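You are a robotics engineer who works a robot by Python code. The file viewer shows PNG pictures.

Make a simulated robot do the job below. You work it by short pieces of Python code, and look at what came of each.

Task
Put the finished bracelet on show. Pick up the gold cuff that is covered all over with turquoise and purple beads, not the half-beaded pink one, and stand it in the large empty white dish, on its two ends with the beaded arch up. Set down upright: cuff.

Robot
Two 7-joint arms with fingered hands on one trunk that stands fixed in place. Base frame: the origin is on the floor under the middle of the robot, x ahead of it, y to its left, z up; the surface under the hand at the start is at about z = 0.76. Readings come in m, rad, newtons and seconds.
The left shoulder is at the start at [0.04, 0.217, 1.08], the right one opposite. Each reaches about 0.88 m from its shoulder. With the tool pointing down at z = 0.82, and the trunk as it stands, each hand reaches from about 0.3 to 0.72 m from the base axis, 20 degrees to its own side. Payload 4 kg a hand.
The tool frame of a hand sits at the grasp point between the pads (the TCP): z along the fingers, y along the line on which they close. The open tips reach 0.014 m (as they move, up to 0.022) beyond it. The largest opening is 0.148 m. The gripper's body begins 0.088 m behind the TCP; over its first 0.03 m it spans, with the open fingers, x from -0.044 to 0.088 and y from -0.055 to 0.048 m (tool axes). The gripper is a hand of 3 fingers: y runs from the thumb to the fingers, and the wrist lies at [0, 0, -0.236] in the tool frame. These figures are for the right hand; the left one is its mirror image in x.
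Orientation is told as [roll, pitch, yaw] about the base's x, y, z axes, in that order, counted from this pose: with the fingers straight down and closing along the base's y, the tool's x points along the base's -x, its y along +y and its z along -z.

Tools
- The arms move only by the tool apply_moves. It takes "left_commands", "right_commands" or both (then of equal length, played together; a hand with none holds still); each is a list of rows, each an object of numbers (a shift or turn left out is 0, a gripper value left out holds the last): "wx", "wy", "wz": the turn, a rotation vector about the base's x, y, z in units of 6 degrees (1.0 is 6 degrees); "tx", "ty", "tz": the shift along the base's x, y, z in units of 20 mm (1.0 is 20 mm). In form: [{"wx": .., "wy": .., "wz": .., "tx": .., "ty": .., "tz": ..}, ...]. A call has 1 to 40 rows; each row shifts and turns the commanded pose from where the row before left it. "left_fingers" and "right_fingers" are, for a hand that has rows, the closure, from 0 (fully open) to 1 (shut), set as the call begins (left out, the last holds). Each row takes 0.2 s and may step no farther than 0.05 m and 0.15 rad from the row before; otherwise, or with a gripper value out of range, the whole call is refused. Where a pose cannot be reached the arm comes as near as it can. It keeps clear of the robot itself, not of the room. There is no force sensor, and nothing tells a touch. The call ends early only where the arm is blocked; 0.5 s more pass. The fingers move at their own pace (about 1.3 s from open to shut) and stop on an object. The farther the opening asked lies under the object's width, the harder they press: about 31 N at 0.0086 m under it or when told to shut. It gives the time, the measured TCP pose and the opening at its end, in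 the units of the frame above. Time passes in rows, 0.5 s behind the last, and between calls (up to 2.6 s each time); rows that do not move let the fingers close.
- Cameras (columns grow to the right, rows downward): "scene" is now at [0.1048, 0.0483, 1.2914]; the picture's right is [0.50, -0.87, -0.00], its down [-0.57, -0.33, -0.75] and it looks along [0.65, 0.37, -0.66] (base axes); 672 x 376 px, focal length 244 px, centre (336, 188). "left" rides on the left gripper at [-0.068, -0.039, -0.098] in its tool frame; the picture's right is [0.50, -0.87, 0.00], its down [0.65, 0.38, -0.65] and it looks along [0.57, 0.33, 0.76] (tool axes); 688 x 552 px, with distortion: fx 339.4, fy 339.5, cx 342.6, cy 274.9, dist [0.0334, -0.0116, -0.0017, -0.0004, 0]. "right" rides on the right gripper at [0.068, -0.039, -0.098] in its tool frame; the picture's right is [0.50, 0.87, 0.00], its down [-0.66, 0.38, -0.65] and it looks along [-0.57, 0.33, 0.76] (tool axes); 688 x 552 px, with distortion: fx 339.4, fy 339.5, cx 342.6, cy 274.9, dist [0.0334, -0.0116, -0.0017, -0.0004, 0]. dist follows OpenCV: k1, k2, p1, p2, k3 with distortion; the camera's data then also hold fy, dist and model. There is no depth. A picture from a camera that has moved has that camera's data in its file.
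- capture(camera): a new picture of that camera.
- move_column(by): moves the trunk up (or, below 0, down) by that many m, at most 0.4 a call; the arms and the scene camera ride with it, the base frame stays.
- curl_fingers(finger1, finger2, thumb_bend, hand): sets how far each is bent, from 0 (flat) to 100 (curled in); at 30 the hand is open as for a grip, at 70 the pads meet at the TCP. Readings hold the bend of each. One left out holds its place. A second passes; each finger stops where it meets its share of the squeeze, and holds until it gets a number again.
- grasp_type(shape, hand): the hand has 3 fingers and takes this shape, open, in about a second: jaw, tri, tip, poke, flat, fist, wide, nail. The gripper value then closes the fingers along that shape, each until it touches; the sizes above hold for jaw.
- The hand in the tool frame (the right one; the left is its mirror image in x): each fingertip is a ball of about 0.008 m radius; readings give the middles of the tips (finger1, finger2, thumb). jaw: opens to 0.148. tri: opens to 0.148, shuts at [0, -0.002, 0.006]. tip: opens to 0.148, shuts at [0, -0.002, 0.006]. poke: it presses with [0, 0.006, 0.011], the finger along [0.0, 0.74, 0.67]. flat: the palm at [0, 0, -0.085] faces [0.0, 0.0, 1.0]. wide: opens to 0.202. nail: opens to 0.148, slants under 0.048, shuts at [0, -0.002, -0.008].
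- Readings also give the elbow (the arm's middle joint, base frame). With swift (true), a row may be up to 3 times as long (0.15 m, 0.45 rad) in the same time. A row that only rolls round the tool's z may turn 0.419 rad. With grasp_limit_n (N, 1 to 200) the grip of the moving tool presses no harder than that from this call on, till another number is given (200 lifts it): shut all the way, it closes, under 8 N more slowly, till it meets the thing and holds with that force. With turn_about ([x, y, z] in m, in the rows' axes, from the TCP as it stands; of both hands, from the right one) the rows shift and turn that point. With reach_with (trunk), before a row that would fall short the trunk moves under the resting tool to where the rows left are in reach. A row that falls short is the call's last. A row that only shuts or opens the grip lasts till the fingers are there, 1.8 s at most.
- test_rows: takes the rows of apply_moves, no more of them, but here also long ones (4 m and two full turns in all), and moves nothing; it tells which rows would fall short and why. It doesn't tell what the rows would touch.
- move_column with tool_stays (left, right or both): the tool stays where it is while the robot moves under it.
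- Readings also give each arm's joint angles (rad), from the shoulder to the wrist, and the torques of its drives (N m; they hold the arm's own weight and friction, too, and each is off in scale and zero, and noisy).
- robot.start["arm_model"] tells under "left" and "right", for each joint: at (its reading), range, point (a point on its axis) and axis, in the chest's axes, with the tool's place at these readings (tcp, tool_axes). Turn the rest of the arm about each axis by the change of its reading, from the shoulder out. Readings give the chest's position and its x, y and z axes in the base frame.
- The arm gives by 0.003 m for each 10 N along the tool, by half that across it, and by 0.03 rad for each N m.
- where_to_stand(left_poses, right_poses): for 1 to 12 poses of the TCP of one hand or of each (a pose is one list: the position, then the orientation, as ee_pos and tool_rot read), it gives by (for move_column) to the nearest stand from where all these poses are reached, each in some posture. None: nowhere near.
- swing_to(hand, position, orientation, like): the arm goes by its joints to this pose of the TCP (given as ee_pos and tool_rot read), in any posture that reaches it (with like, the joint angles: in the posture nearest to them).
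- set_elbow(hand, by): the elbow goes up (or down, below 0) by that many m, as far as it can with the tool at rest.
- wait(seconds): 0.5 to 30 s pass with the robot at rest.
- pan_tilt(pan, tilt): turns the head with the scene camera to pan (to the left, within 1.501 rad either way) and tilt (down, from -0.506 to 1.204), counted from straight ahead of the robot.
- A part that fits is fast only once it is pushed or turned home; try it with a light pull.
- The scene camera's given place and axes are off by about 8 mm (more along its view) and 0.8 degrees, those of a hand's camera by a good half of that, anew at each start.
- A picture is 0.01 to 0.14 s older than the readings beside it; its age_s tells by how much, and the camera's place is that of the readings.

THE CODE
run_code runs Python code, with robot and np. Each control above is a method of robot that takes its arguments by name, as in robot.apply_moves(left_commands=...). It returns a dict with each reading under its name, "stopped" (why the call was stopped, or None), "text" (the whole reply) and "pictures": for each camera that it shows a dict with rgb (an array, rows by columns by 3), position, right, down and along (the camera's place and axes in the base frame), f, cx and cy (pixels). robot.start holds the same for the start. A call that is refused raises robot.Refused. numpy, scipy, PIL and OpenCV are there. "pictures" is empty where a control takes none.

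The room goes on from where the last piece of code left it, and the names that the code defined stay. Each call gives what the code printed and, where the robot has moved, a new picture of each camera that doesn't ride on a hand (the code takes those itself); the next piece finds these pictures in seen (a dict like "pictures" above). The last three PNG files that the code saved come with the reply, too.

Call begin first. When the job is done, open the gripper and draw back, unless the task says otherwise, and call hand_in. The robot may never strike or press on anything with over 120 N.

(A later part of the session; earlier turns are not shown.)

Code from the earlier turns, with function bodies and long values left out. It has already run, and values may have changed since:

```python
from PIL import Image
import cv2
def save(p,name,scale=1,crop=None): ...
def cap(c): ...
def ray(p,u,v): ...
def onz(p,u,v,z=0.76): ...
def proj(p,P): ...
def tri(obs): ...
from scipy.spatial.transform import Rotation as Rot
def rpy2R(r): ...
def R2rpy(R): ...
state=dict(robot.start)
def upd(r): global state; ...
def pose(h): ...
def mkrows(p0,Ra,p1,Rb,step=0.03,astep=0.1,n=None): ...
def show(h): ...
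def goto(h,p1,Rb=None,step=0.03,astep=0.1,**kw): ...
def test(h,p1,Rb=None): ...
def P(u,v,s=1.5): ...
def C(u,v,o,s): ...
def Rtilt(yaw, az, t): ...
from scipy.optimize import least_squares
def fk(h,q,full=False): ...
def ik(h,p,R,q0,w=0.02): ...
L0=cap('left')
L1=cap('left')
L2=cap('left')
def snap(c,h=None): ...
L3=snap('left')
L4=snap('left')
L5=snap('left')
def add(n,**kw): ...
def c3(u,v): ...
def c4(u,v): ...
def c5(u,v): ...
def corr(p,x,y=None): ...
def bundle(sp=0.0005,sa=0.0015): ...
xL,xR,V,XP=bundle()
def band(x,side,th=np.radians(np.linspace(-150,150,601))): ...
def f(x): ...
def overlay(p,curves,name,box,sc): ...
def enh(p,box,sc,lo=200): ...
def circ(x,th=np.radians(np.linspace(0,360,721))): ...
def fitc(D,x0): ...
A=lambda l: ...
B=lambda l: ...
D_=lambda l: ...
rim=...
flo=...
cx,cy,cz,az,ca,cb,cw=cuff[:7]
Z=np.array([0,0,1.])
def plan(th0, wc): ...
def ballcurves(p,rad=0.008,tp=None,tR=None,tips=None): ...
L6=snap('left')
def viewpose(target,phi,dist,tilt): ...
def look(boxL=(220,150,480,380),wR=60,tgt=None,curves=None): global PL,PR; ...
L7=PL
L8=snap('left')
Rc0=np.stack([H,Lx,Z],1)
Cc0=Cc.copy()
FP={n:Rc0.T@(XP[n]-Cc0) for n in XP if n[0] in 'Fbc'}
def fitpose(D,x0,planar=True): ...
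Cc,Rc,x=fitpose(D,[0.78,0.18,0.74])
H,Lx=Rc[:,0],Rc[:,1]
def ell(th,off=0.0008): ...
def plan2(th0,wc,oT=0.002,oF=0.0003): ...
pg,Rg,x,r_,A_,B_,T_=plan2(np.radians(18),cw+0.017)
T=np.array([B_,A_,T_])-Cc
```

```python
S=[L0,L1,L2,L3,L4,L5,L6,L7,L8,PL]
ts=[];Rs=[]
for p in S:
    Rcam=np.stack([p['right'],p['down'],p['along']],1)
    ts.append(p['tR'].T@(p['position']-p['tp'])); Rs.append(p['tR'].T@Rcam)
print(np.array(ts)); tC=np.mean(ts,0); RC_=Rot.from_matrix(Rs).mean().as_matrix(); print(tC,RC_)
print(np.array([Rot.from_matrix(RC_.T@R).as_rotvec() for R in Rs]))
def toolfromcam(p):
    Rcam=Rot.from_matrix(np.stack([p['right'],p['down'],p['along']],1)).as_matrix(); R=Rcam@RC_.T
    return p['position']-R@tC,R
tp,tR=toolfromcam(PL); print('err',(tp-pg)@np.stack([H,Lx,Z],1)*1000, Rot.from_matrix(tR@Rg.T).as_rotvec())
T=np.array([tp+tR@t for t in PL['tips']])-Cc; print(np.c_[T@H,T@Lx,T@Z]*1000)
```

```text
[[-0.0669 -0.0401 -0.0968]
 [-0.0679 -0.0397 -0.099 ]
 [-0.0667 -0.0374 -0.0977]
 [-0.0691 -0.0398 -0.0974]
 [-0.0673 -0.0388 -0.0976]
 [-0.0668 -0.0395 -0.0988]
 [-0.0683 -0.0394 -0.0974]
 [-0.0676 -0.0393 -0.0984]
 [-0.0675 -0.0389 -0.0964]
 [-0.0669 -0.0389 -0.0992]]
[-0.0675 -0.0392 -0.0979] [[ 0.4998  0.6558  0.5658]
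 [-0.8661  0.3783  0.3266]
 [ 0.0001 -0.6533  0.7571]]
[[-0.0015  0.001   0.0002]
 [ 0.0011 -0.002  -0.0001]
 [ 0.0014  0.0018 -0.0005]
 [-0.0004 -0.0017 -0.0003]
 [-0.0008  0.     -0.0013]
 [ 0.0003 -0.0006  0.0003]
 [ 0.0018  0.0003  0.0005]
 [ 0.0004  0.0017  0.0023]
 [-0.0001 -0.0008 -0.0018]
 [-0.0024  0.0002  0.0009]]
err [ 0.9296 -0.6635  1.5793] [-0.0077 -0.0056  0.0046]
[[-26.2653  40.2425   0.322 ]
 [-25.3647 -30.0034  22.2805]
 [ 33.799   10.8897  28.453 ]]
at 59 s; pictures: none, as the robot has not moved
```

```python
tC=np.array([-0.0678,-0.0391,-0.098])
def snap(c,h=None):
    r=robot.capture(camera=c); p=dict(r['pictures'][c])
    if c!='scene':
        upd(r); p['tp'],p['tR']=pose(c); p['tips']=np.array(state[c+'_fingertips'])
        if c=='left': p['tp'],p['tR']=toolfromcam(p)
    return p
def gotoL(p1,Rb,step=0.01,astep=0.08,**kw):
    s=snap('left'); rows=mkrows(s['tp'],s['tR'],p1,Rb,step,astep)
    while rows:
        r=upd(robot.apply_moves(left_commands=rows[:40],**kw)); rows=rows[40:]
        if r.get('stopped'): break
    show('left'); return r
gotoL(pg,Rg,left_fingers=0.65,grasp_limit_n=6)
look(tgt=Cc+[0,0,0.01],boxL=(210,120,490,390))
print('err',(PL['tp']-pg)@np.stack([H,Lx,Z],1)*1000, Rot.from_matrix(PL['tR']@Rg.T).as_rotvec())
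```

```text
left pos [0.762, 0.1748, 0.8036] rot [-0.296, 0.299, 2.305] open 0.0564 bend [55.0, 55.0, 55.0] q [1.534, 0.236, -1.745, 0.698, -1.99, 1.23, 0.967] elbow [0.4018, 0.2716, 1.0607]
tips H,L,Z [[-25.0104  36.769   -1.586 ]
 [-23.9867 -23.3219  16.3116]
 [ 26.1482  12.0216  22.7799]] tool [[-0.0312, 0.0182, 0.006], [0.0315, 0.0176, 0.0068], [-0.0002, -0.0353, 0.0057]]
err [-0.6083  1.0363 -3.0475] [ 0.0014 -0.0002  0.0039]
at 59 s; pictures: scene, ol.png, or.png
```

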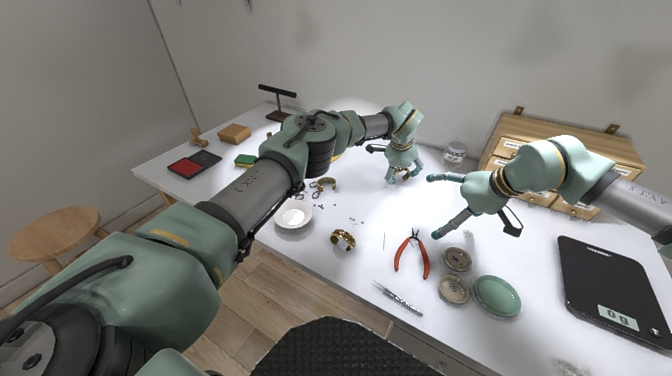

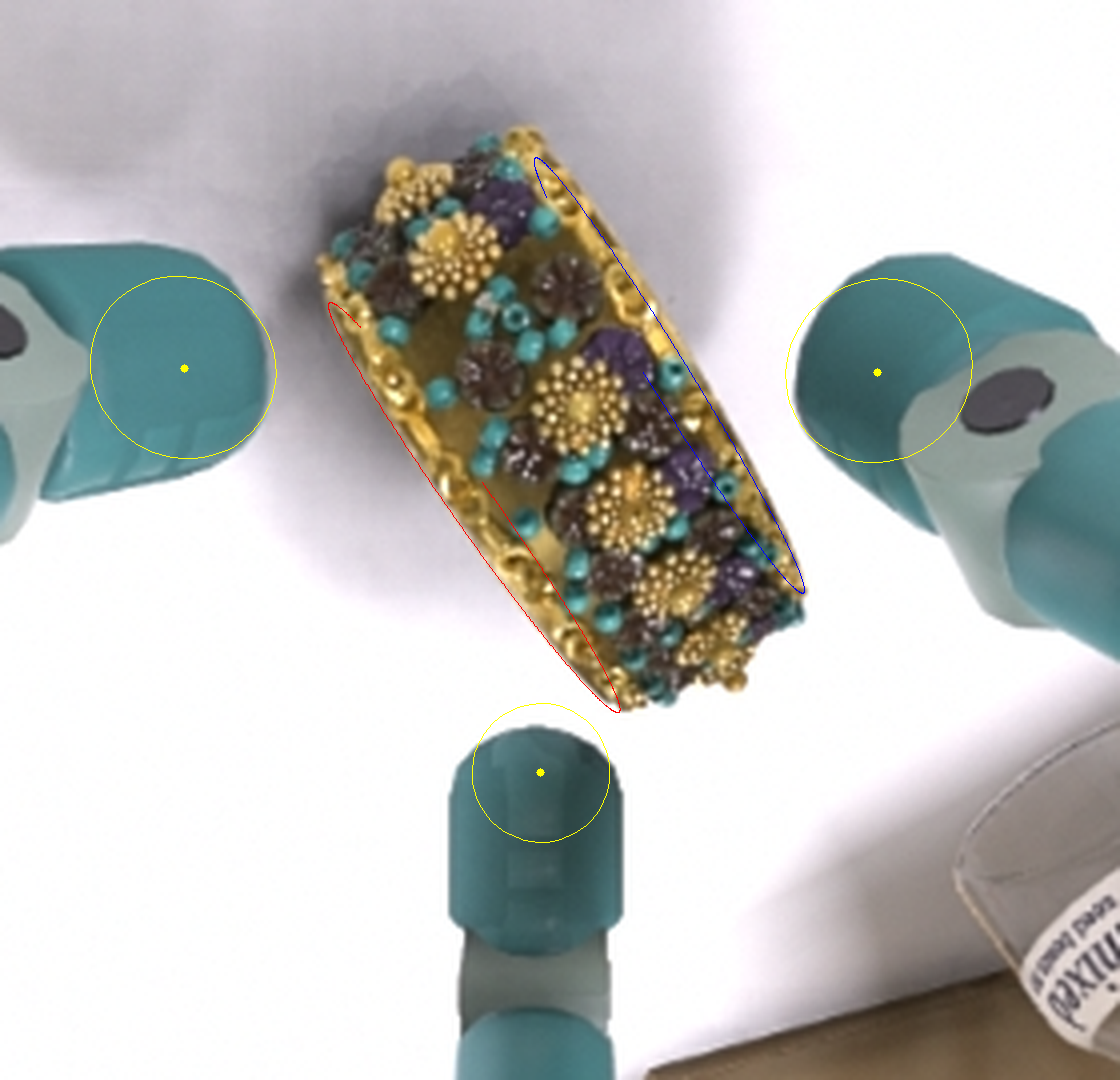

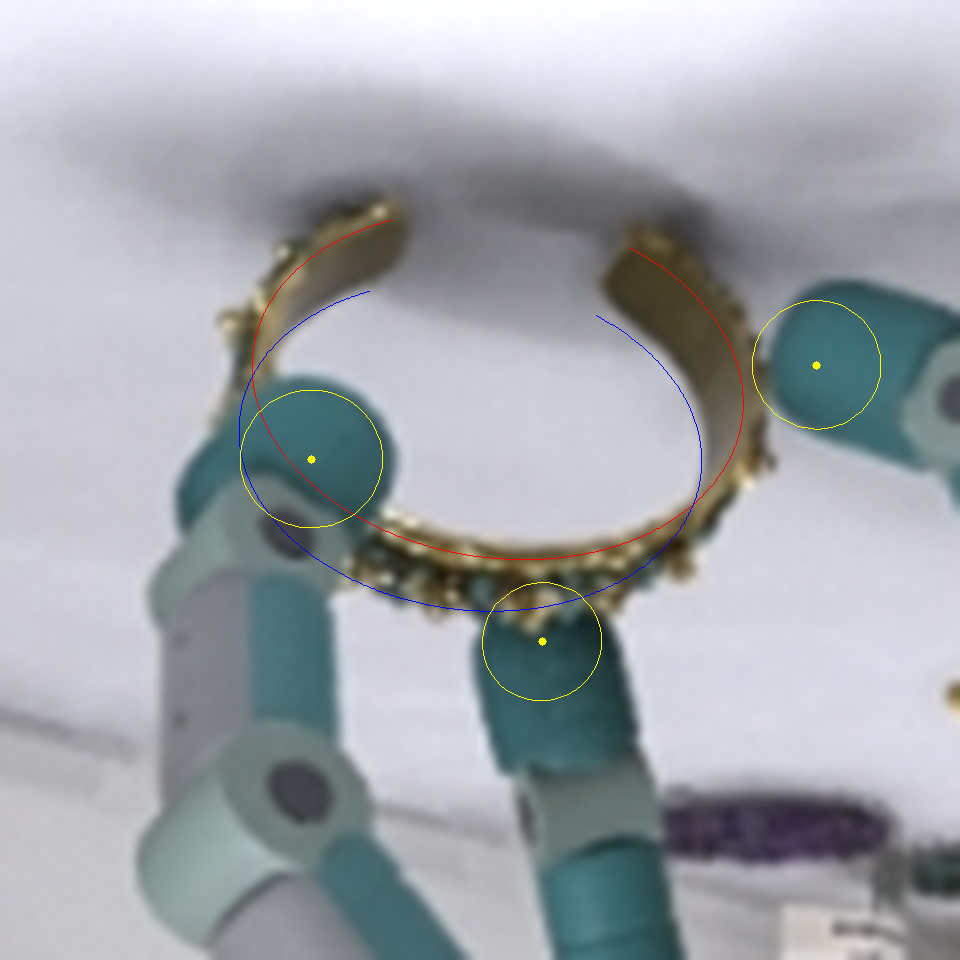

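```python
def camintool():
    p=corr(dict(position=tC,right=RC_[:,0],down=RC_[:,1],along=RC_[:,2]),xL)
    q=dict(PL); q.update(position=p['position'],right=p['right'],down=p['down'],along=p['along']); return q
CT=camintool()
def cuffintool(m,R_init,t_init,sR=0.004):
    def f(x):
        R=Rot.from_rotvec(x[3:]).as_matrix()@R_init
        return np.r_[((proj(CT,np.array([x[:3]+R@FP[n] for n in m]))-np.array(list(m.values())))/0.7).ravel(),x[3:]/sR]
    s=least_squares(f,np.r_[t_init,0,0,0],x_scale=[.001]*3+[.02]*3); print('rms',s.fun.std().round(2),'drot deg',np.degrees(s.x[3:]))
    return s.x[:3],Rot.from_rotvec(s.x[3:]).as_matrix()@R_init
m=dict(F2=(580,403),F3=(630,506),F4=(676,586),F5=(713,640),b1=(526,522),b2=(578,564),b3=(577,601),b4=(609,617),b5=(634,658),b6=(672,634),c1=(672,373),c2=(726,486))
m={n:C(*a,(210,120),4) for n,a in m.items()}
tR=pose('left')[1]
t_,R_=cuffintool(m,tR.T@Rc,tR.T@(Cc-pg))
print('TCP in cuff frame',-R_.T@t_*1000,'want',Rc.T@(pg-Cc)*1000)
for r in (0.036,0.029):
    tips=np.array([[-.866*r,.5*r,.006],[.866*r,.5*r,.006],[0,-r,.006]]); T=(tips-t_)@R_; print(T*1000, 'radial off',(np.hypot(T[:,1]/ca,T[:,2]/cb)-1)*26)
```

```text
rms 0.74 drot deg [ 0.0505  0.0473 -0.0301]
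TCP in cuff frame [-9.2741  9.4977 18.9715] want [-8.6599  9.2297 21.2214]
[[-24.7995  36.0466  -0.6769]
 [-24.6882 -23.5562  17.6336]
 [ 26.9116  10.9552  23.4958]] radial off [4.8034 2.3175 2.1476]
[[-21.4406  30.5571   2.0766]
 [-21.351  -17.4562  16.8267]
 [ 20.2156  10.3446  21.5491]] radial off [ 0.2096 -1.8378 -0.099 ]
at 59 s; pictures: none, as the robot has not moved
```

```python
def nudge(d,w=(0,0,0),n=1,**kw):
    d=np.array(d,float)/n/0.02; a=np.degrees(np.array(w,float))/n/6
    r=upd(robot.apply_moves(left_commands=[dict(tx=float(d[0]),ty=float(d[1]),tz=float(d[2]),wx=float(a[0]),wy=float(a[1]),wz=float(a[2]))]*n,**kw)); show('left'); return r
nudge(0.0005*H+0.002*Z)
PLa=snap('left')
save(PLa,'l1.png',4,(210,120,490,390))
```

```text
left pos [0.7642, 0.1742, 0.808] rot [-0.296, 0.299, 2.305] open 0.0503 bend [56.0, 56.0, 56.0] q [1.538, 0.234, -1.745, 0.696, -1.99, 1.234, 0.962] elbow [0.4015, 0.2721, 1.0626]
at 60 s; pictures: scene, l1.png
```

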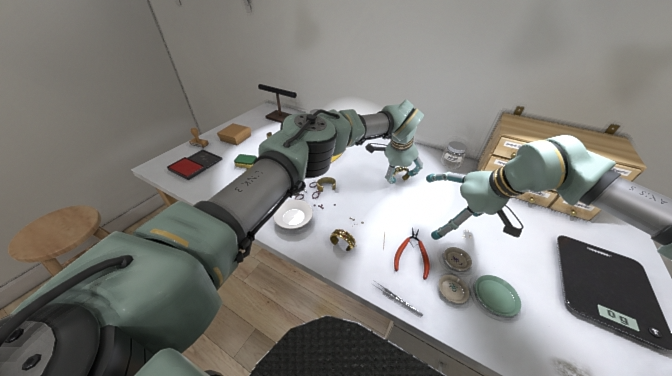

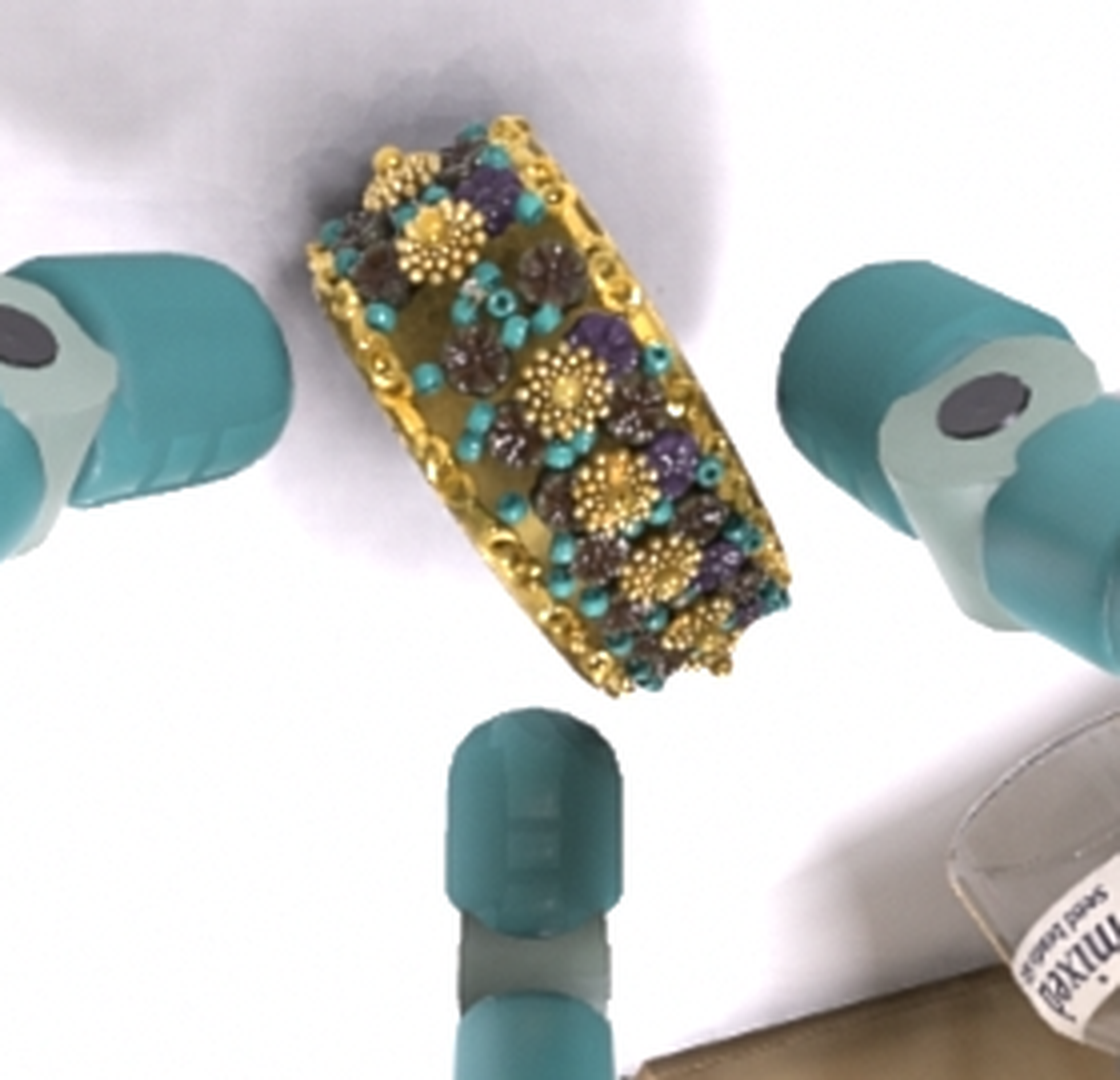

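```python
m=dict(F2=(566,389),F3=(615,490),F4=(660,568),F5=(698,626),b1=(513,507),b2=(563,549),b3=(562,584),b4=(594,601),b5=(620,642),b6=(657,617),c1=(657,358),c2=(710,470))
m={n:C(*a,(210,120),4) for n,a in m.items()}
t_,R_=cuffintool(m,tR.T@Rc,tR.T@(Cc-pg)); tA,RA_=t_.copy(),R_.copy()
e=-R_.T@t_-Rc.T@(pg-Cc); print('err',e*1000)
if np.abs(e).max()<0.0015:
    r=upd(robot.apply_moves(left_commands=[{}]*8,left_fingers=0.78,grasp_limit_n=6)); show('left'); print(state['left_fingertips'])
    PLb=snap('left'); PRb=snap('right'); save(PLb,'l1.png',4,(210,120,490,390)); save(PRb,'r1.png',8,(225,215,345,335))
```

```text
rms 0.67 drot deg [0.0457 0.0381 0.0209]
err [-0.2535  0.3107  0.3363]
left pos [0.7641, 0.1743, 0.8082] rot [-0.296, 0.299, 2.305] open 0.0326 bend [63.0, 63.0, 61.0] q [1.538, 0.234, -1.745, 0.696, -1.99, 1.234, 0.962] elbow [0.4016, 0.2763, 1.0605]
[[-0.0165, 0.0121, 0.0042], [0.0166, 0.0123, 0.005], [0.0, -0.026, 0.006]]
at 63 s; pictures: scene, l1.png, r1.png
```

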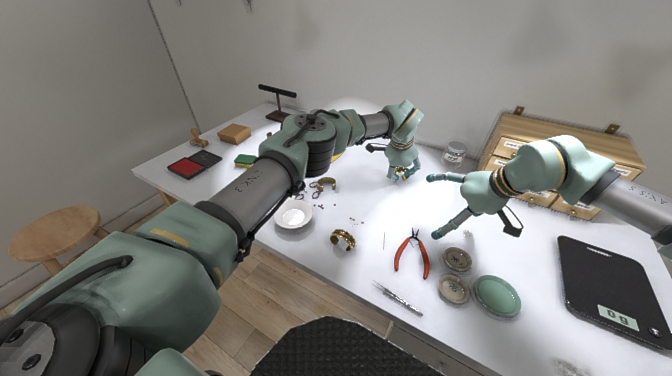

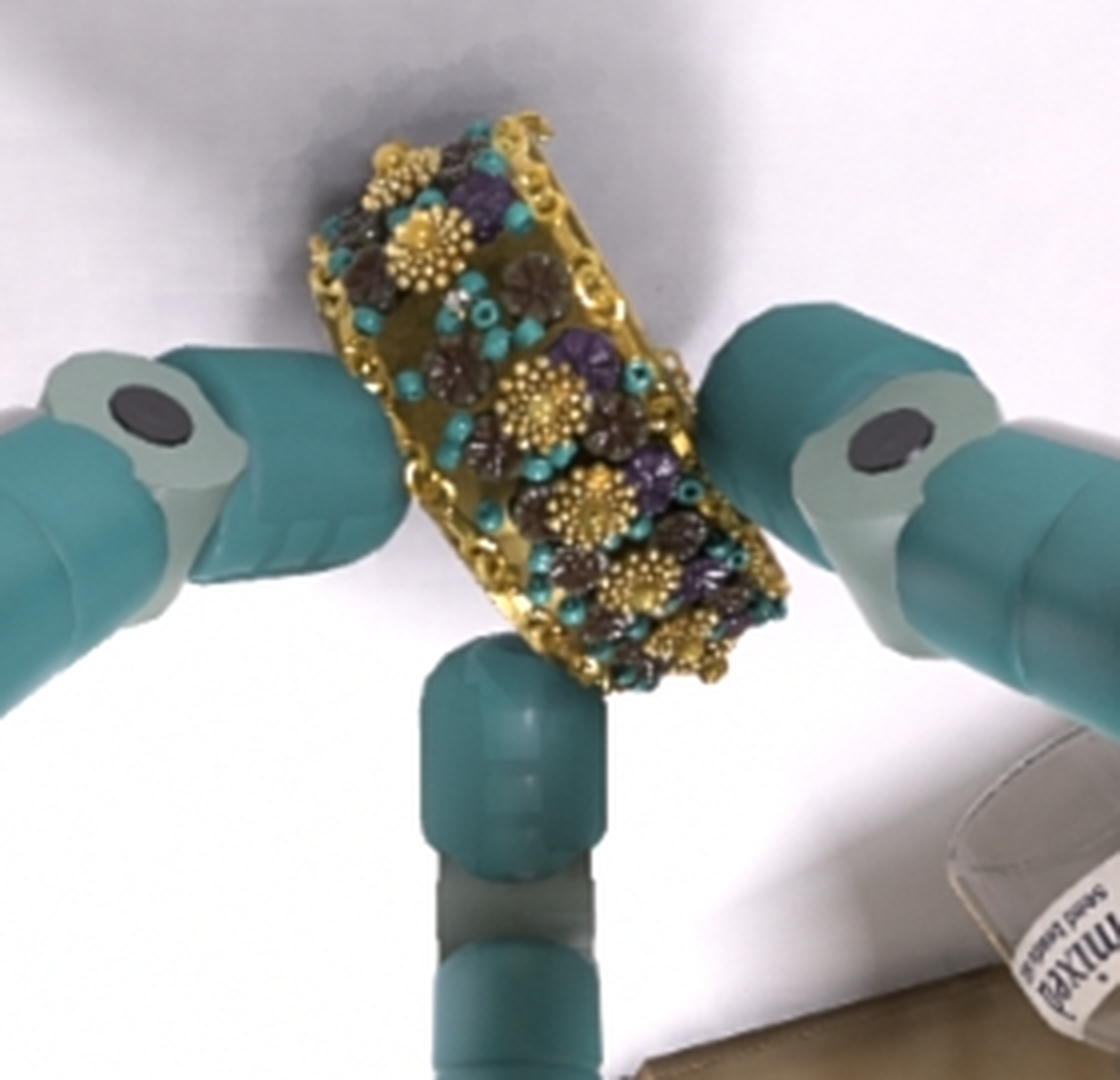

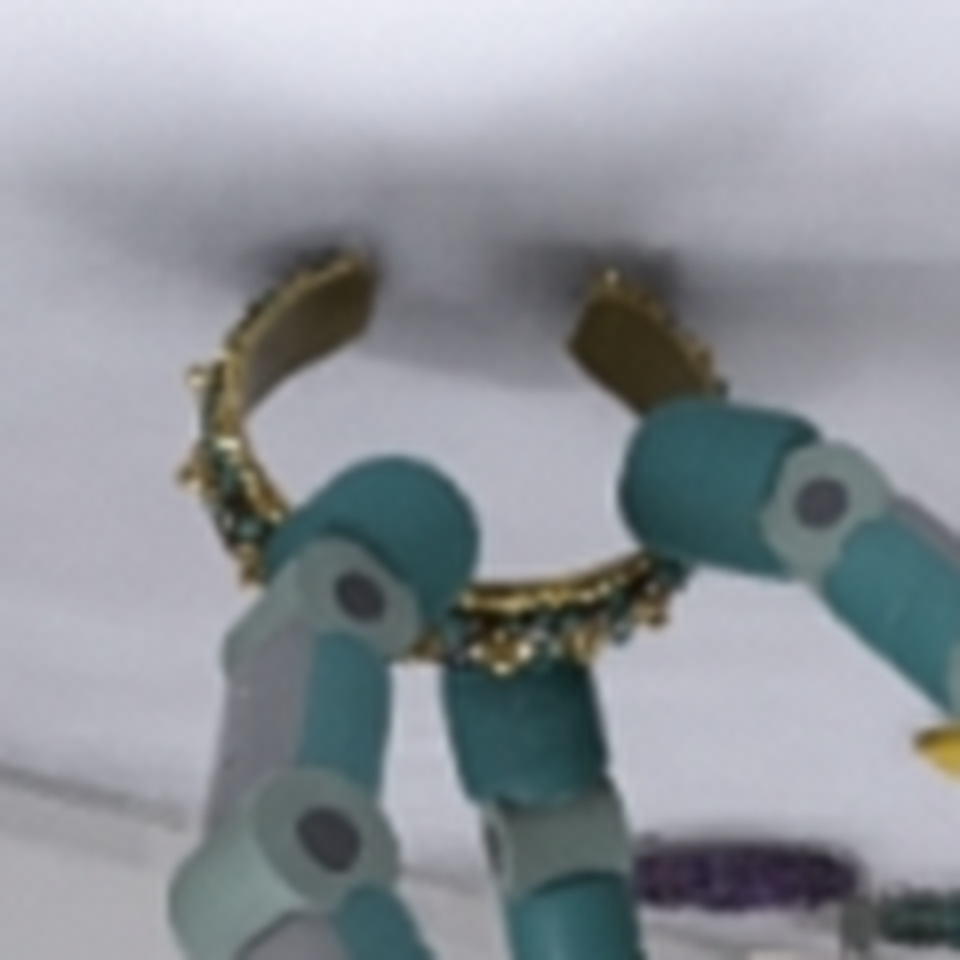

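```python
m=dict(F2=(541,404),F3=(592,506),F4=(639,582),F5=(682,637),b1=(490,514),b2=(542,559),b3=(541,591),b4=(573,609),b6=(638,628),c1=(638,375),c2=(690,490))
m={n:C(*a,(210,120),4) for n,a in m.items()}
t_,R_=cuffintool(m,RA_,tA,sR=0.5); tB,RB_=t_.copy(),R_.copy()
print('rot in cuff frame (H,L,Z) deg',np.degrees(Rot.from_matrix(RA_.T@R_).as_rotvec()),'shift',RA_.T@(t_-tA)*1000)
T=(np.array(state['left_fingertips'])-t_)@R_; print(T*1000,'radial off',(np.hypot(T[:,1]/ca,T[:,2]/cb)-1)*26)
r=upd(robot.wait(seconds=1.5)); print(state['left_fingertips'],state['left_opening'])
PLc=snap('left'); save(PLc,'l1.png',4,(210,120,490,390))
```

```text
rms 0.65 drot deg [ 7.8488  1.9892 -1.0854]
rot in cuff frame (H,L,Z) deg [-2.1988 -7.3724  2.7477] shift [ 1.2197 -1.2937  0.1387]
[[-17.9161  24.8578  12.7868]
 [-18.2528  -7.3362  20.5149]
 [ 19.8549   9.7153  21.2225]] radial off [-0.3161 -1.9894 -0.6265]
[[-0.018, 0.0117, 0.0051], [0.0166, 0.0123, 0.005], [0.0, -0.026, 0.006]] 0.0327
at 64 s; pictures: scene, l1.png
```

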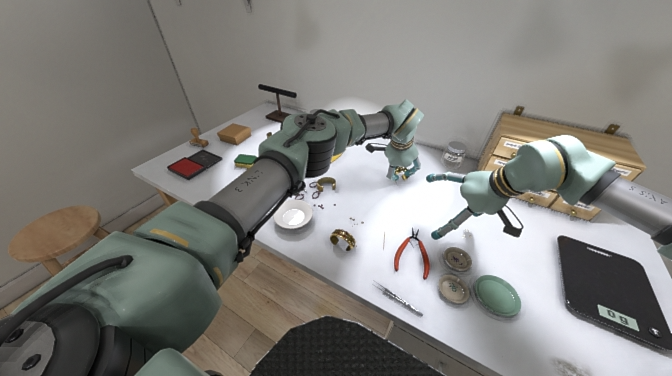

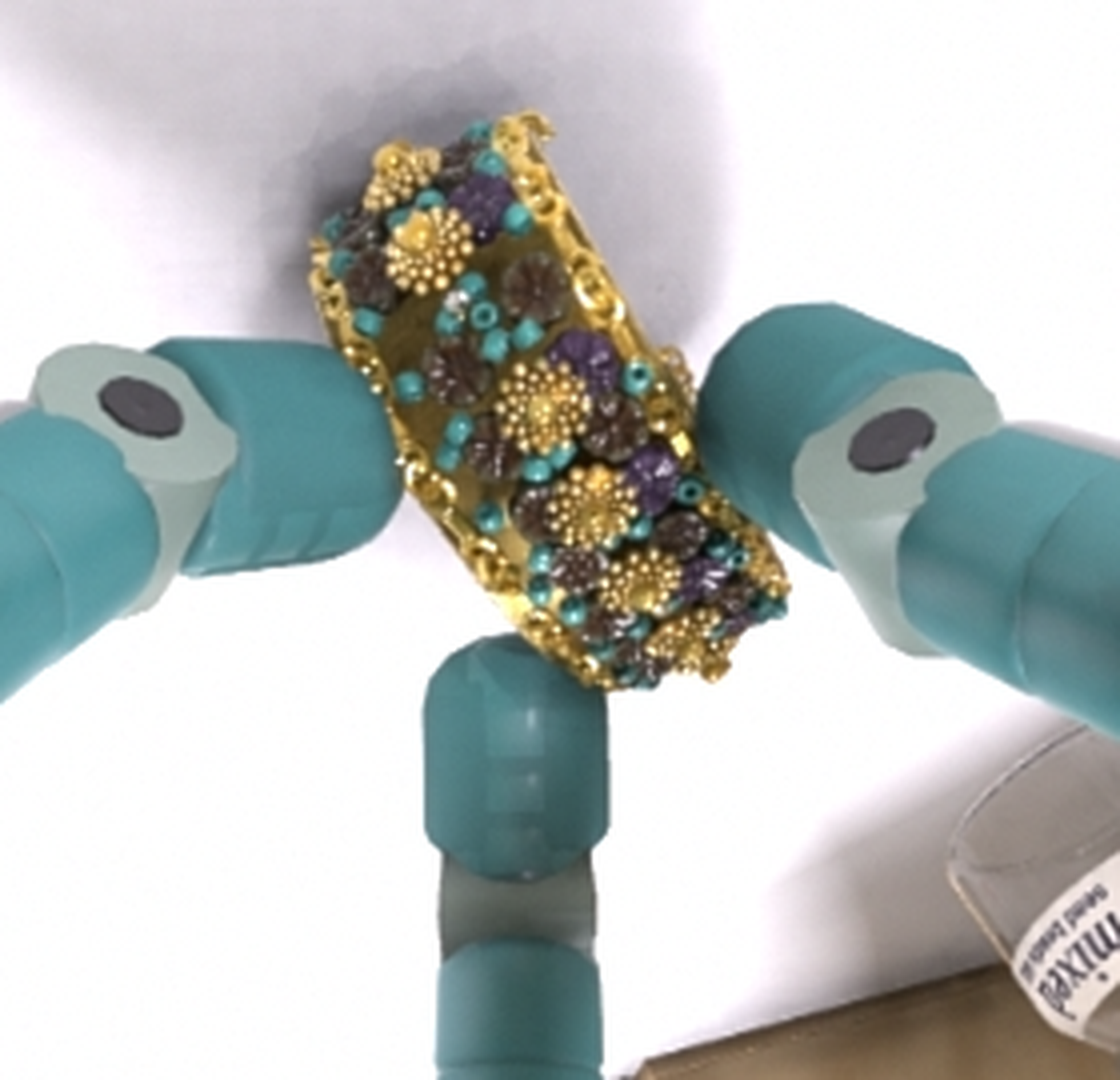

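```python
for i in range(3):
    r=upd(robot.wait(seconds=0.5)); print(state['left_fingertips'],state['left_opening'],state['left_bend'])
nudge([0,0,0.006],n=3); print(state['left_fingertips'])
PLd=snap('left'); PRd=snap('right'); save(PLd,'l1.png',4,(210,120,490,390)); save(PRd,'r1.png',8,(225,215,345,335))
```

```text
[[-0.0188, 0.0127, 0.0054], [0.0182, 0.0128, 0.0051], [0.0, -0.026, 0.006]] 0.0339 [63.0, 63.0, 61.0]
[[-0.0174, 0.0118, 0.0051], [0.0168, 0.013, 0.0056], [0.0, -0.026, 0.006]] 0.0323 [63.0, 63.0, 61.0]
[[-0.0194, 0.0132, 0.0054], [0.0185, 0.0128, 0.0056], [0.0, -0.026, 0.006]] 0.0341 [62.0, 63.0, 61.0]
left pos [0.7651, 0.1751, 0.8121] rot [-0.296, 0.299, 2.305] open 0.0337 bend [63.0, 63.0, 60.0] q [1.546, 0.234, -1.744, 0.691, -1.984, 1.243, 0.951] elbow [0.4005, 0.2702, 1.0635]
[[-0.0175, 0.0117, 0.0042], [0.0165, 0.0119, 0.0049], [0.0, -0.026, 0.006]]
at 67 s; pictures: scene, l1.png, r1.png
```

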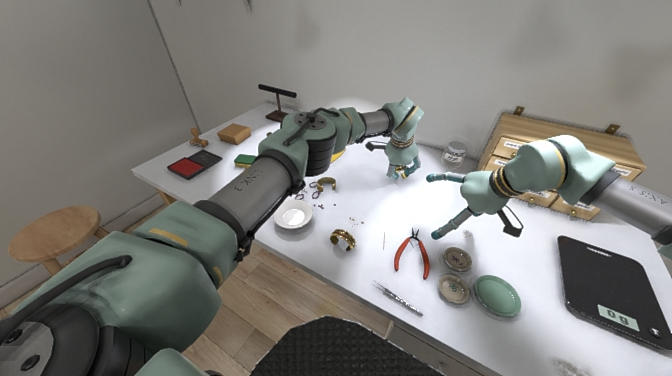

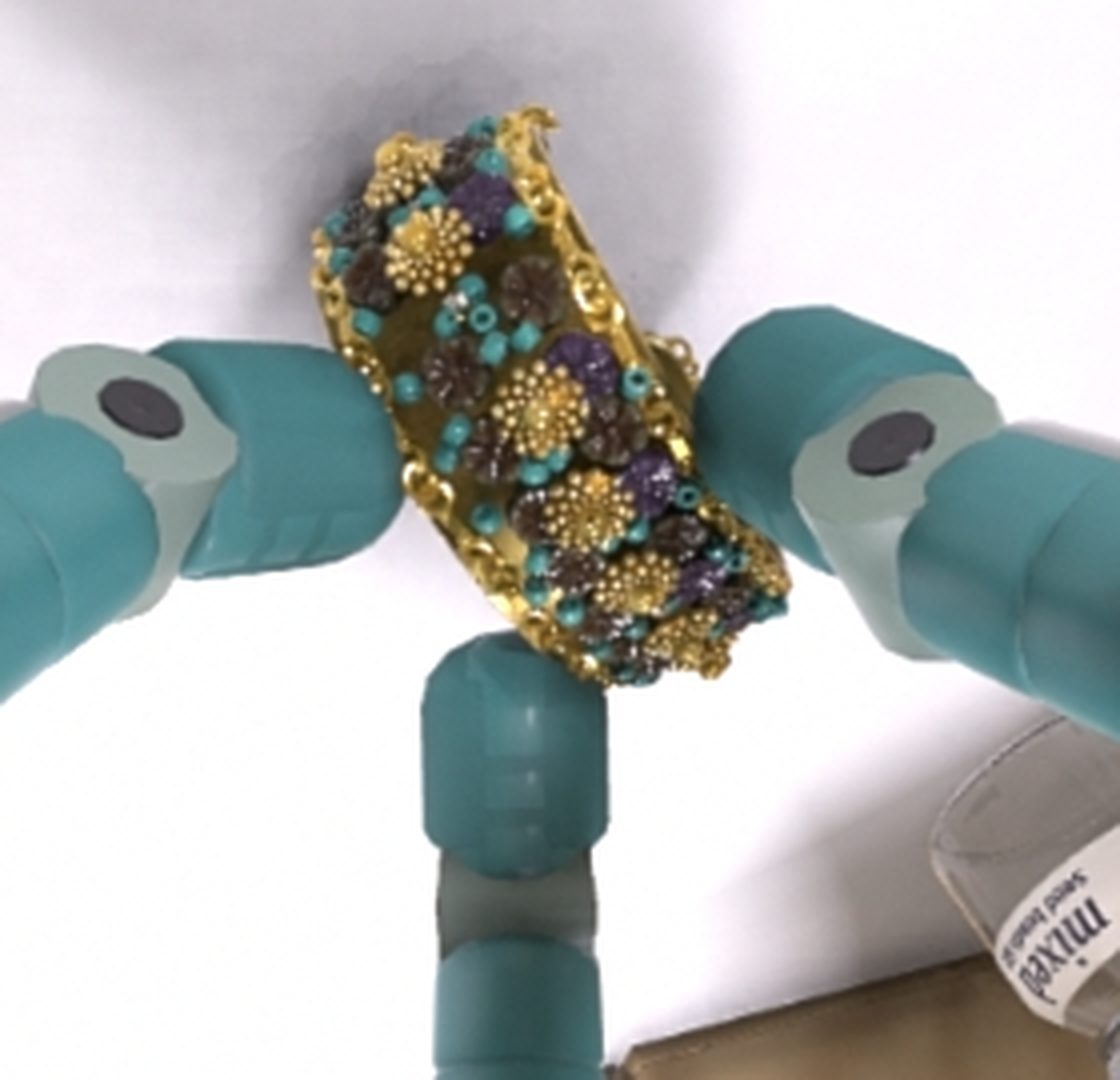

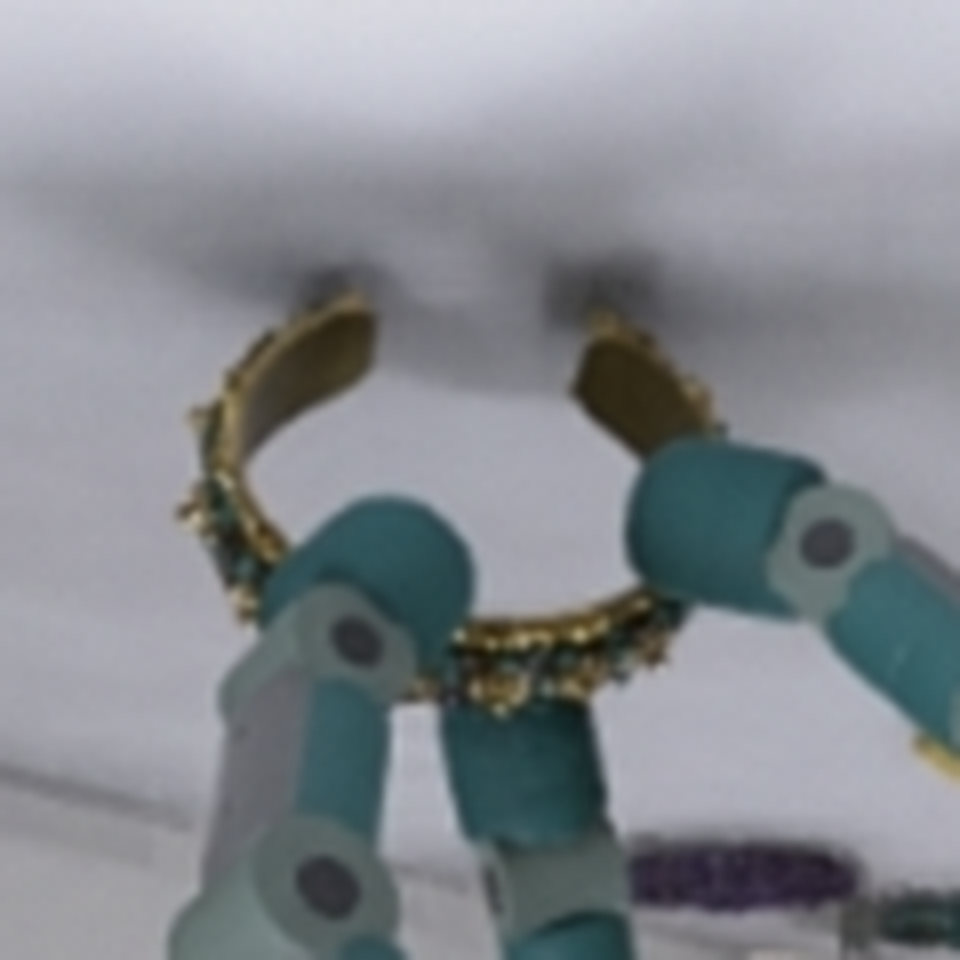

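```python
def track(pref,mref,pnew,hw=5,sw=7,up=4):
    a=cv2.resize(np.array(pref['rgb']).astype(np.uint8),None,fx=up,fy=up,interpolation=cv2.INTER_CUBIC); b=cv2.resize(np.array(pnew['rgb']).astype(np.uint8),None,fx=up,fy=up,interpolation=cv2.INTER_CUBIC)
    def feat(i):
        i=i.astype(np.float32); return (i[...,1]+i[...,2]-2*i[...,0])/(i.sum(2)+40)
    a=feat(a); b=feat(b); out={}
    for n,(u,v) in mref.items():
        if n[0]=='F': continue
        U,V_=int(round((u+.5)*up-.5)),int(round((v+.5)*up-.5)); h=hw*up; s=sw*up
        res=cv2.matchTemplate(b[V_-h-s:V_+h+s+1,U-h-s:U+h+s+1],a[V_-h:V_+h+1,U-h:U+h+1],cv2.TM_CCOEFF_NORMED)
        _,mx,_,loc=cv2.minMaxLoc(res)
        if mx>0.75: out[n]=(u+(loc[0]-s)/up,v+(loc[1]-s)/up)
    return out
mB=dict(m)
# more beads, triangulated by hand from earlier views (L3, L4, L5 / L8)
for n,o in dict(d1=[(V['L3'],*c3(692,402)),(V['L4'],*c4(250,370))],d2=[(V['L3'],*c3(732,327)),(V['L4'],*c4(198,293))]).items():
    X,res=tri(o); FP[n]=Rc0.T@(X-Cc0); print(n,FP[n],res)
mB['d1']=C(410,385,(210,120),4); mB['d2']=C(368,321,(210,120),4)
def inhand(p):
    mm=track(PLb,mB,p); t,R=cuffintool(mm,RB_,tB,sR=0.5)
    print(len(mm),'rot vs upright(H,L,Z)',np.degrees(Rot.from_matrix(RA_.T@R).as_rotvec()).round(1),'shift',(RA_.T@(t-tA)*1000).round(1)); return t,R
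for p in (PLb,PLc,PLd): inhand(p)
for i in range(2):
    r=upd(robot.wait(seconds=1.0)); p=snap('left'); print(state['left_fingertips']); inhand(p)
save(p,'l1.png',4,(210,120,490,390))
```

```text
d1 [-0.0068  0.0281  0.0123] [array([ 0.1, -0.1]), array([0.1, 0.1])]
d2 [-0.0072  0.0322  0.0064] [array([-0.2,  0.2]), array([-0.2, -0.3])]
rms 0.48 drot deg [-1.3614 -1.4269  0.1456]
9 rot vs upright(H,L,Z) [-0.8 -6.   2.5] shift [ 0.7 -0.4 -0. ]
rms 0.48 drot deg [-1.2961 -1.4762 -0.1172]
9 rot vs upright(H,L,Z) [-0.8 -6.   2.8] shift [ 0.8 -0.4 -0.1]
rms 0.57 drot deg [ 1.3263 -2.4737 -0.3412]
9 rot vs upright(H,L,Z) [ 0.1 -8.4  4. ] shift [ 1.6 -0.1 -0.1]
[[-0.0175, 0.0117, 0.0042], [0.0165, 0.0119, 0.0049], [0.0, -0.026, 0.006]]
rms 0.58 drot deg [ 0.7991 -2.402  -0.1381]
9 rot vs upright(H,L,Z) [ 0.1 -8.   3.6] shift [ 1.4 -0.2 -0.2]
[[-0.0175, 0.0117, 0.0042], [0.0165, 0.0119, 0.0049], [0.0, -0.026, 0.006]]
rms 0.57 drot deg [ 0.9833 -2.7078 -0.1477]
9 rot vs upright(H,L,Z) [ 0.4 -8.1  3.7] shift [ 1.5  0.  -0.2]
at 69 s; pictures: scene, l1.png
```

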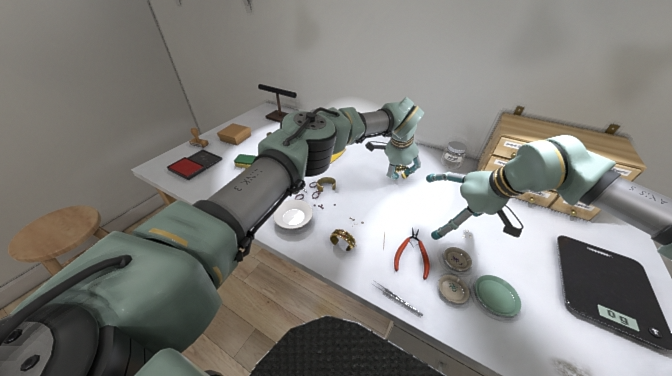

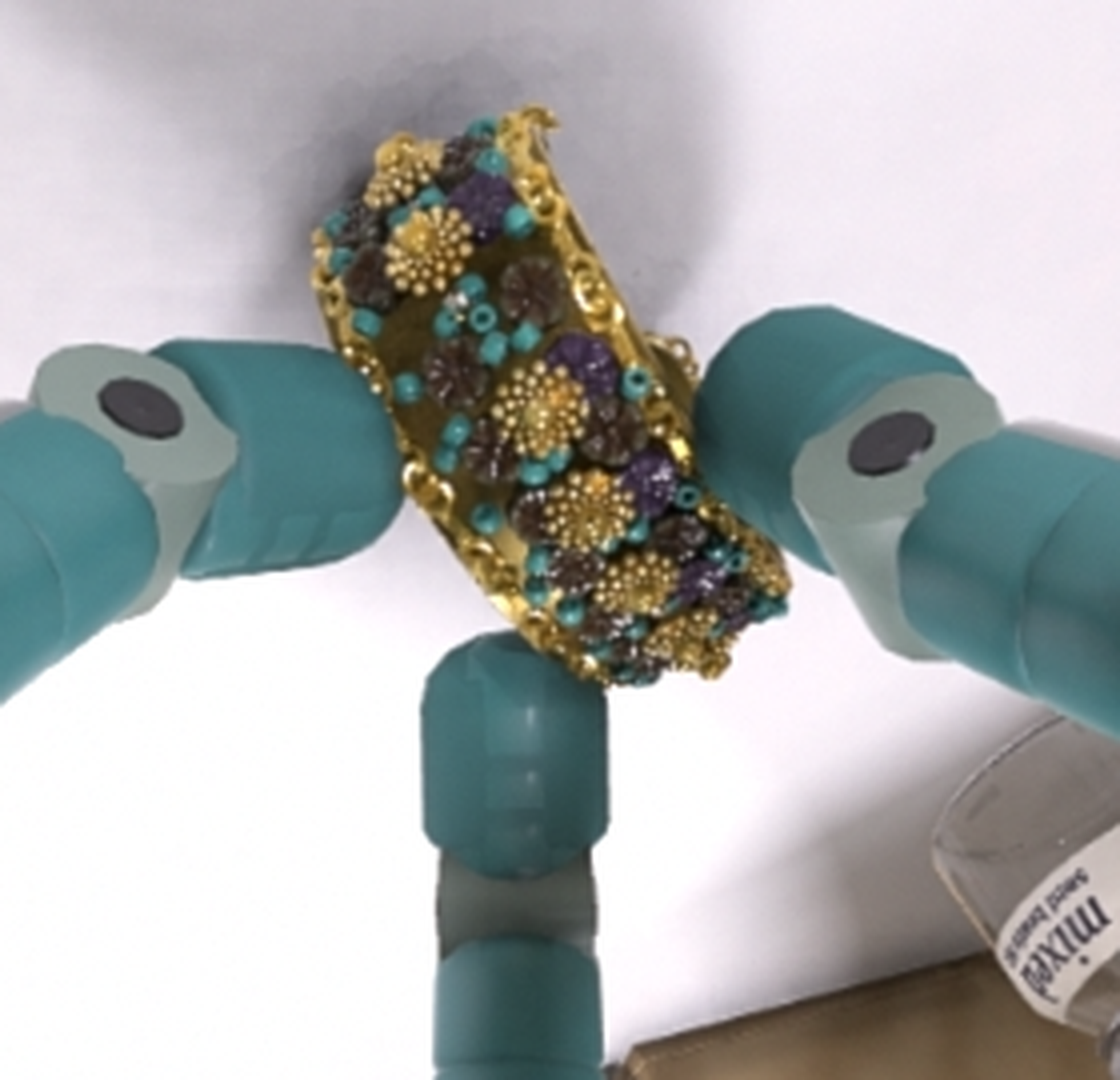

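```python
tH,RH=inhand(p)
dishc=np.array([0.4572,0.3732,0.7695]); hC=0.7848-0.7612
def placepose(azd,dz,t=None,R=None):
    t=tH if t is None else t; R=RH if R is None else R
    Rw=Rot.from_euler('z',np.radians(azd)).as_matrix(); Rt=Rw@R.T
    return dishc+[0,0,hC+dz]-Rt@t,Rt
nudge([-0.02,0.01,0.07],n=8)
p=snap('left'); inhand(p)
pp,Rp=placepose(70,0.07); print(pp,Rp[:,2]); test('left',pp,Rp)
```

```text
rms 0.57 drot deg [ 0.9833 -2.7078 -0.1477]
9 rot vs upright(H,L,Z) [ 0.4 -8.1  3.7] shift [ 1.5  0.  -0.2]
left pos [0.7433, 0.1855, 0.8819] rot [-0.296, 0.299, 2.305] open 0.0337 bend [63.0, 63.0, 60.0] q [1.688, 0.349, -1.77, 0.937, -2.005, 1.36, 1.026] elbow [0.393, 0.3164, 1.1136]
rms 0.52 drot deg [ 1.167  -2.5746 -0.1331]
9 rot vs upright(H,L,Z) [ 0.3 -8.3  3.8] shift [ 1.5 -0.  -0.2]
[0.4454 0.3705 0.886 ] [ 0.3313  0.0291 -0.9431]
every row is in reach
left fingertips at the last pose, as now bent (base frame): [[0.427, 0.366, 0.877], [0.458, 0.354, 0.886], [0.455, 0.395, 0.886]]
at 71 s; pictures: scene
```

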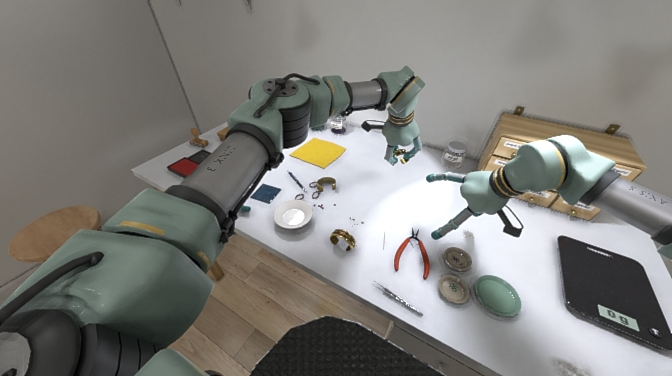

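```python
goto('left',pp,Rp,step=0.018,astep=0.04)
p=snap('left'); tH,RH=inhand(p); save(p,'l1.png',1.5); print(state['left_fingertips'])
pv,Rv=viewpose([0.457,0.373,0.785],np.radians(103),0.36,np.radians(24)); print(pv)
test('right',pv,Rv)
```

```text
left pos [0.4449, 0.3711, 0.8881] rot [-0.15, 0.308, 2.767] open 0.0337 bend [63.0, 63.0, 60.0] q [1.936, 1.29, -1.874, 2.196, -2.243, 1.63, 1.655] elbow [0.1628, 0.56, 1.1156]
rms 0.54 drot deg [ 2.1314 -2.8993 -0.441 ]
9 rot vs upright(H,L,Z) [ 0.5 -9.1  4.4] shift [ 2.   0.2 -0.1]
[[-0.0175, 0.0117, 0.0042], [0.0165, 0.0119, 0.0049], [0.0, -0.026, 0.006]]
[0.5052 0.1643 0.8807]
every row is in reach
right fingertips at the last pose, as now bent (base frame): [[0.443, 0.114, 0.86], [0.487, 0.24, 0.91], [0.581, 0.146, 0.86]]
at 76 s; pictures: scene, l1.png
```

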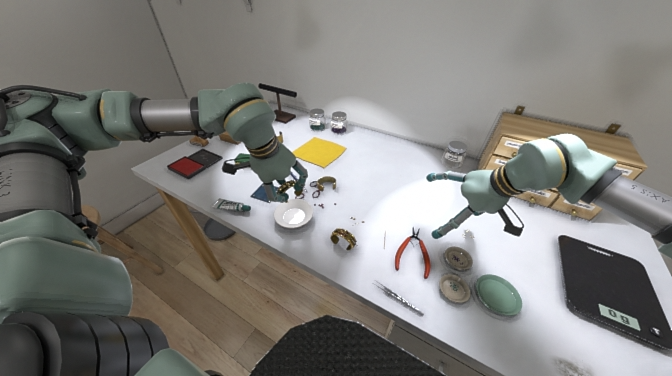

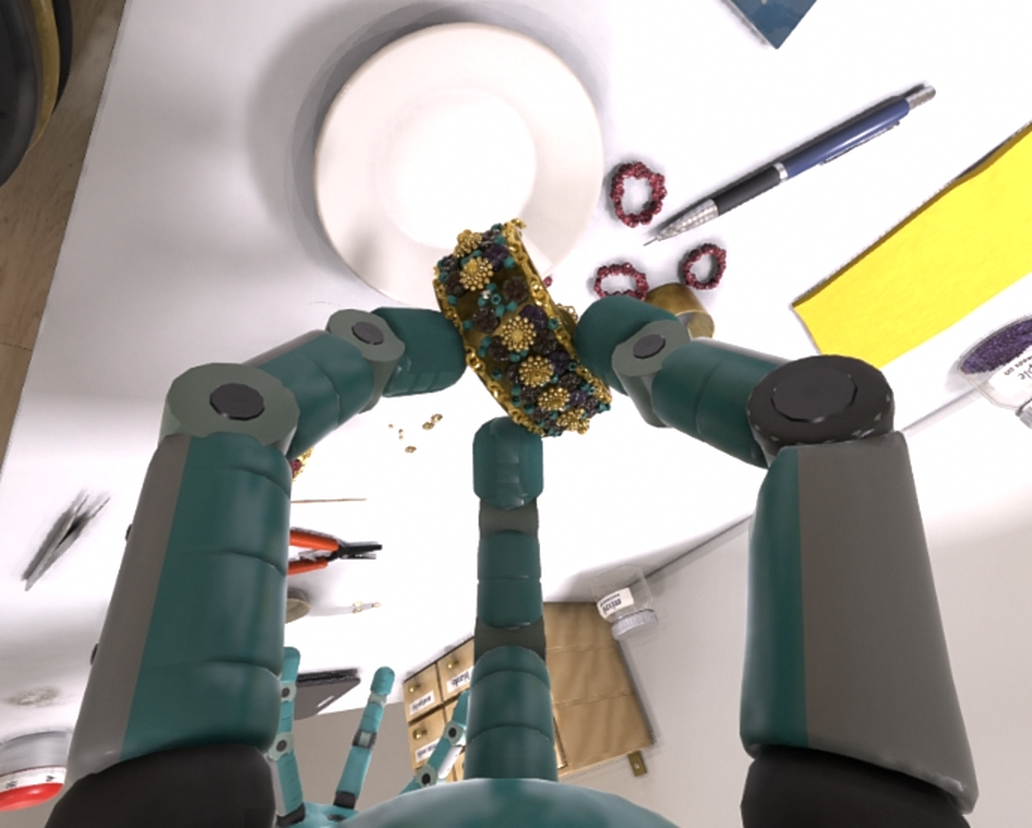

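```python
pv,Rv=viewpose([0.457,0.373,0.785],np.radians(103),0.38,np.radians(24))
goto('right',pv,Rv)
tH,RH=cuffintool(track(PLd,track(PLb,mB,PLd),p),RH,tH,sR=0.5)
pp,Rp=placepose(70,0.012)
goto('left',pp,Rp,step=0.01)
def cuffworld(tp,tR,t,R):
    c=tp+tR@t; Rw=tR@R; out=[]
    th=np.radians(np.linspace(-150,150,121))
    for sd,col in ((-1,(255,0,0)),(1,(0,0,255))):
        out.append((c+np.c_[sd*cw/2+0*th,ca*np.sin(th),cb*np.cos(th)]@Rw.T,col))
    return c,Rw,out
def look2():
    global PL,PR,tN,RN
    PL=snap('left'); PR=snap('right'); tN,RN=inhand(PL)
    tp,tR=pose('left'); tp=(tp+PL['tp'])/2
    c,Rw,cur=cuffworld(tp,tR,tN,RN); print('cuff centre - rest',(c-dishc-[0,0,hC])*1000,'up',Rw[:,2])
    cur+=[(circ(rim),(0,160,0)),(circ(flo),(0,160,0))]
    pr_=corr(PR,xR); u,v=proj(pr_,dishc+[0,0,0.02])[0].astype(int)
    a=overlay(pr_,cur,None,(u-60,v-55,u+60,v+55),6); b=overlay(pr_,[],None,(u-60,v-55,u+60,v+55),6)
    Image.fromarray(np.hstack([a[::-1,::-1],b[::-1,::-1]])).save('or.png')
    overlay(corr(PL,xL),cur,'ol.png',(160,40,520,380),3)
look2()
```

```text
right pos [0.5091, 0.1465, 0.892] rot [0.223, -0.362, 1.231] open 0.1479 bend [30.0, 30.0, 30.0] q [1.639, 0.042, -1.566, 1.271, -1.7, 1.473, 1.066] elbow [0.4049, -0.1998, 1.1033]
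rms 0.55 drot deg [ 0.5289 -0.0389 -0.176 ]
left pos [0.4473, 0.3711, 0.8272] rot [-0.121, 0.308, 2.769] open 0.0337 bend [63.0, 63.0, 60.0] q [1.82, 1.29, -1.95, 2.182, -2.286, 1.442, 1.751] elbow [0.1667, 0.5587, 1.096]
rms 0.51 drot deg [ 2.2316 -2.9492 -0.4383]
9 rot vs upright(H,L,Z) [ 0.6 -9.2  4.4] shift [ 2.1  0.1 -0.1]
cuff centre - rest [ 1.5814  0.1701 11.3736] up [0.004  0.0041 1.    ]
at 80 s; pictures: scene, or.png, ol.png
```

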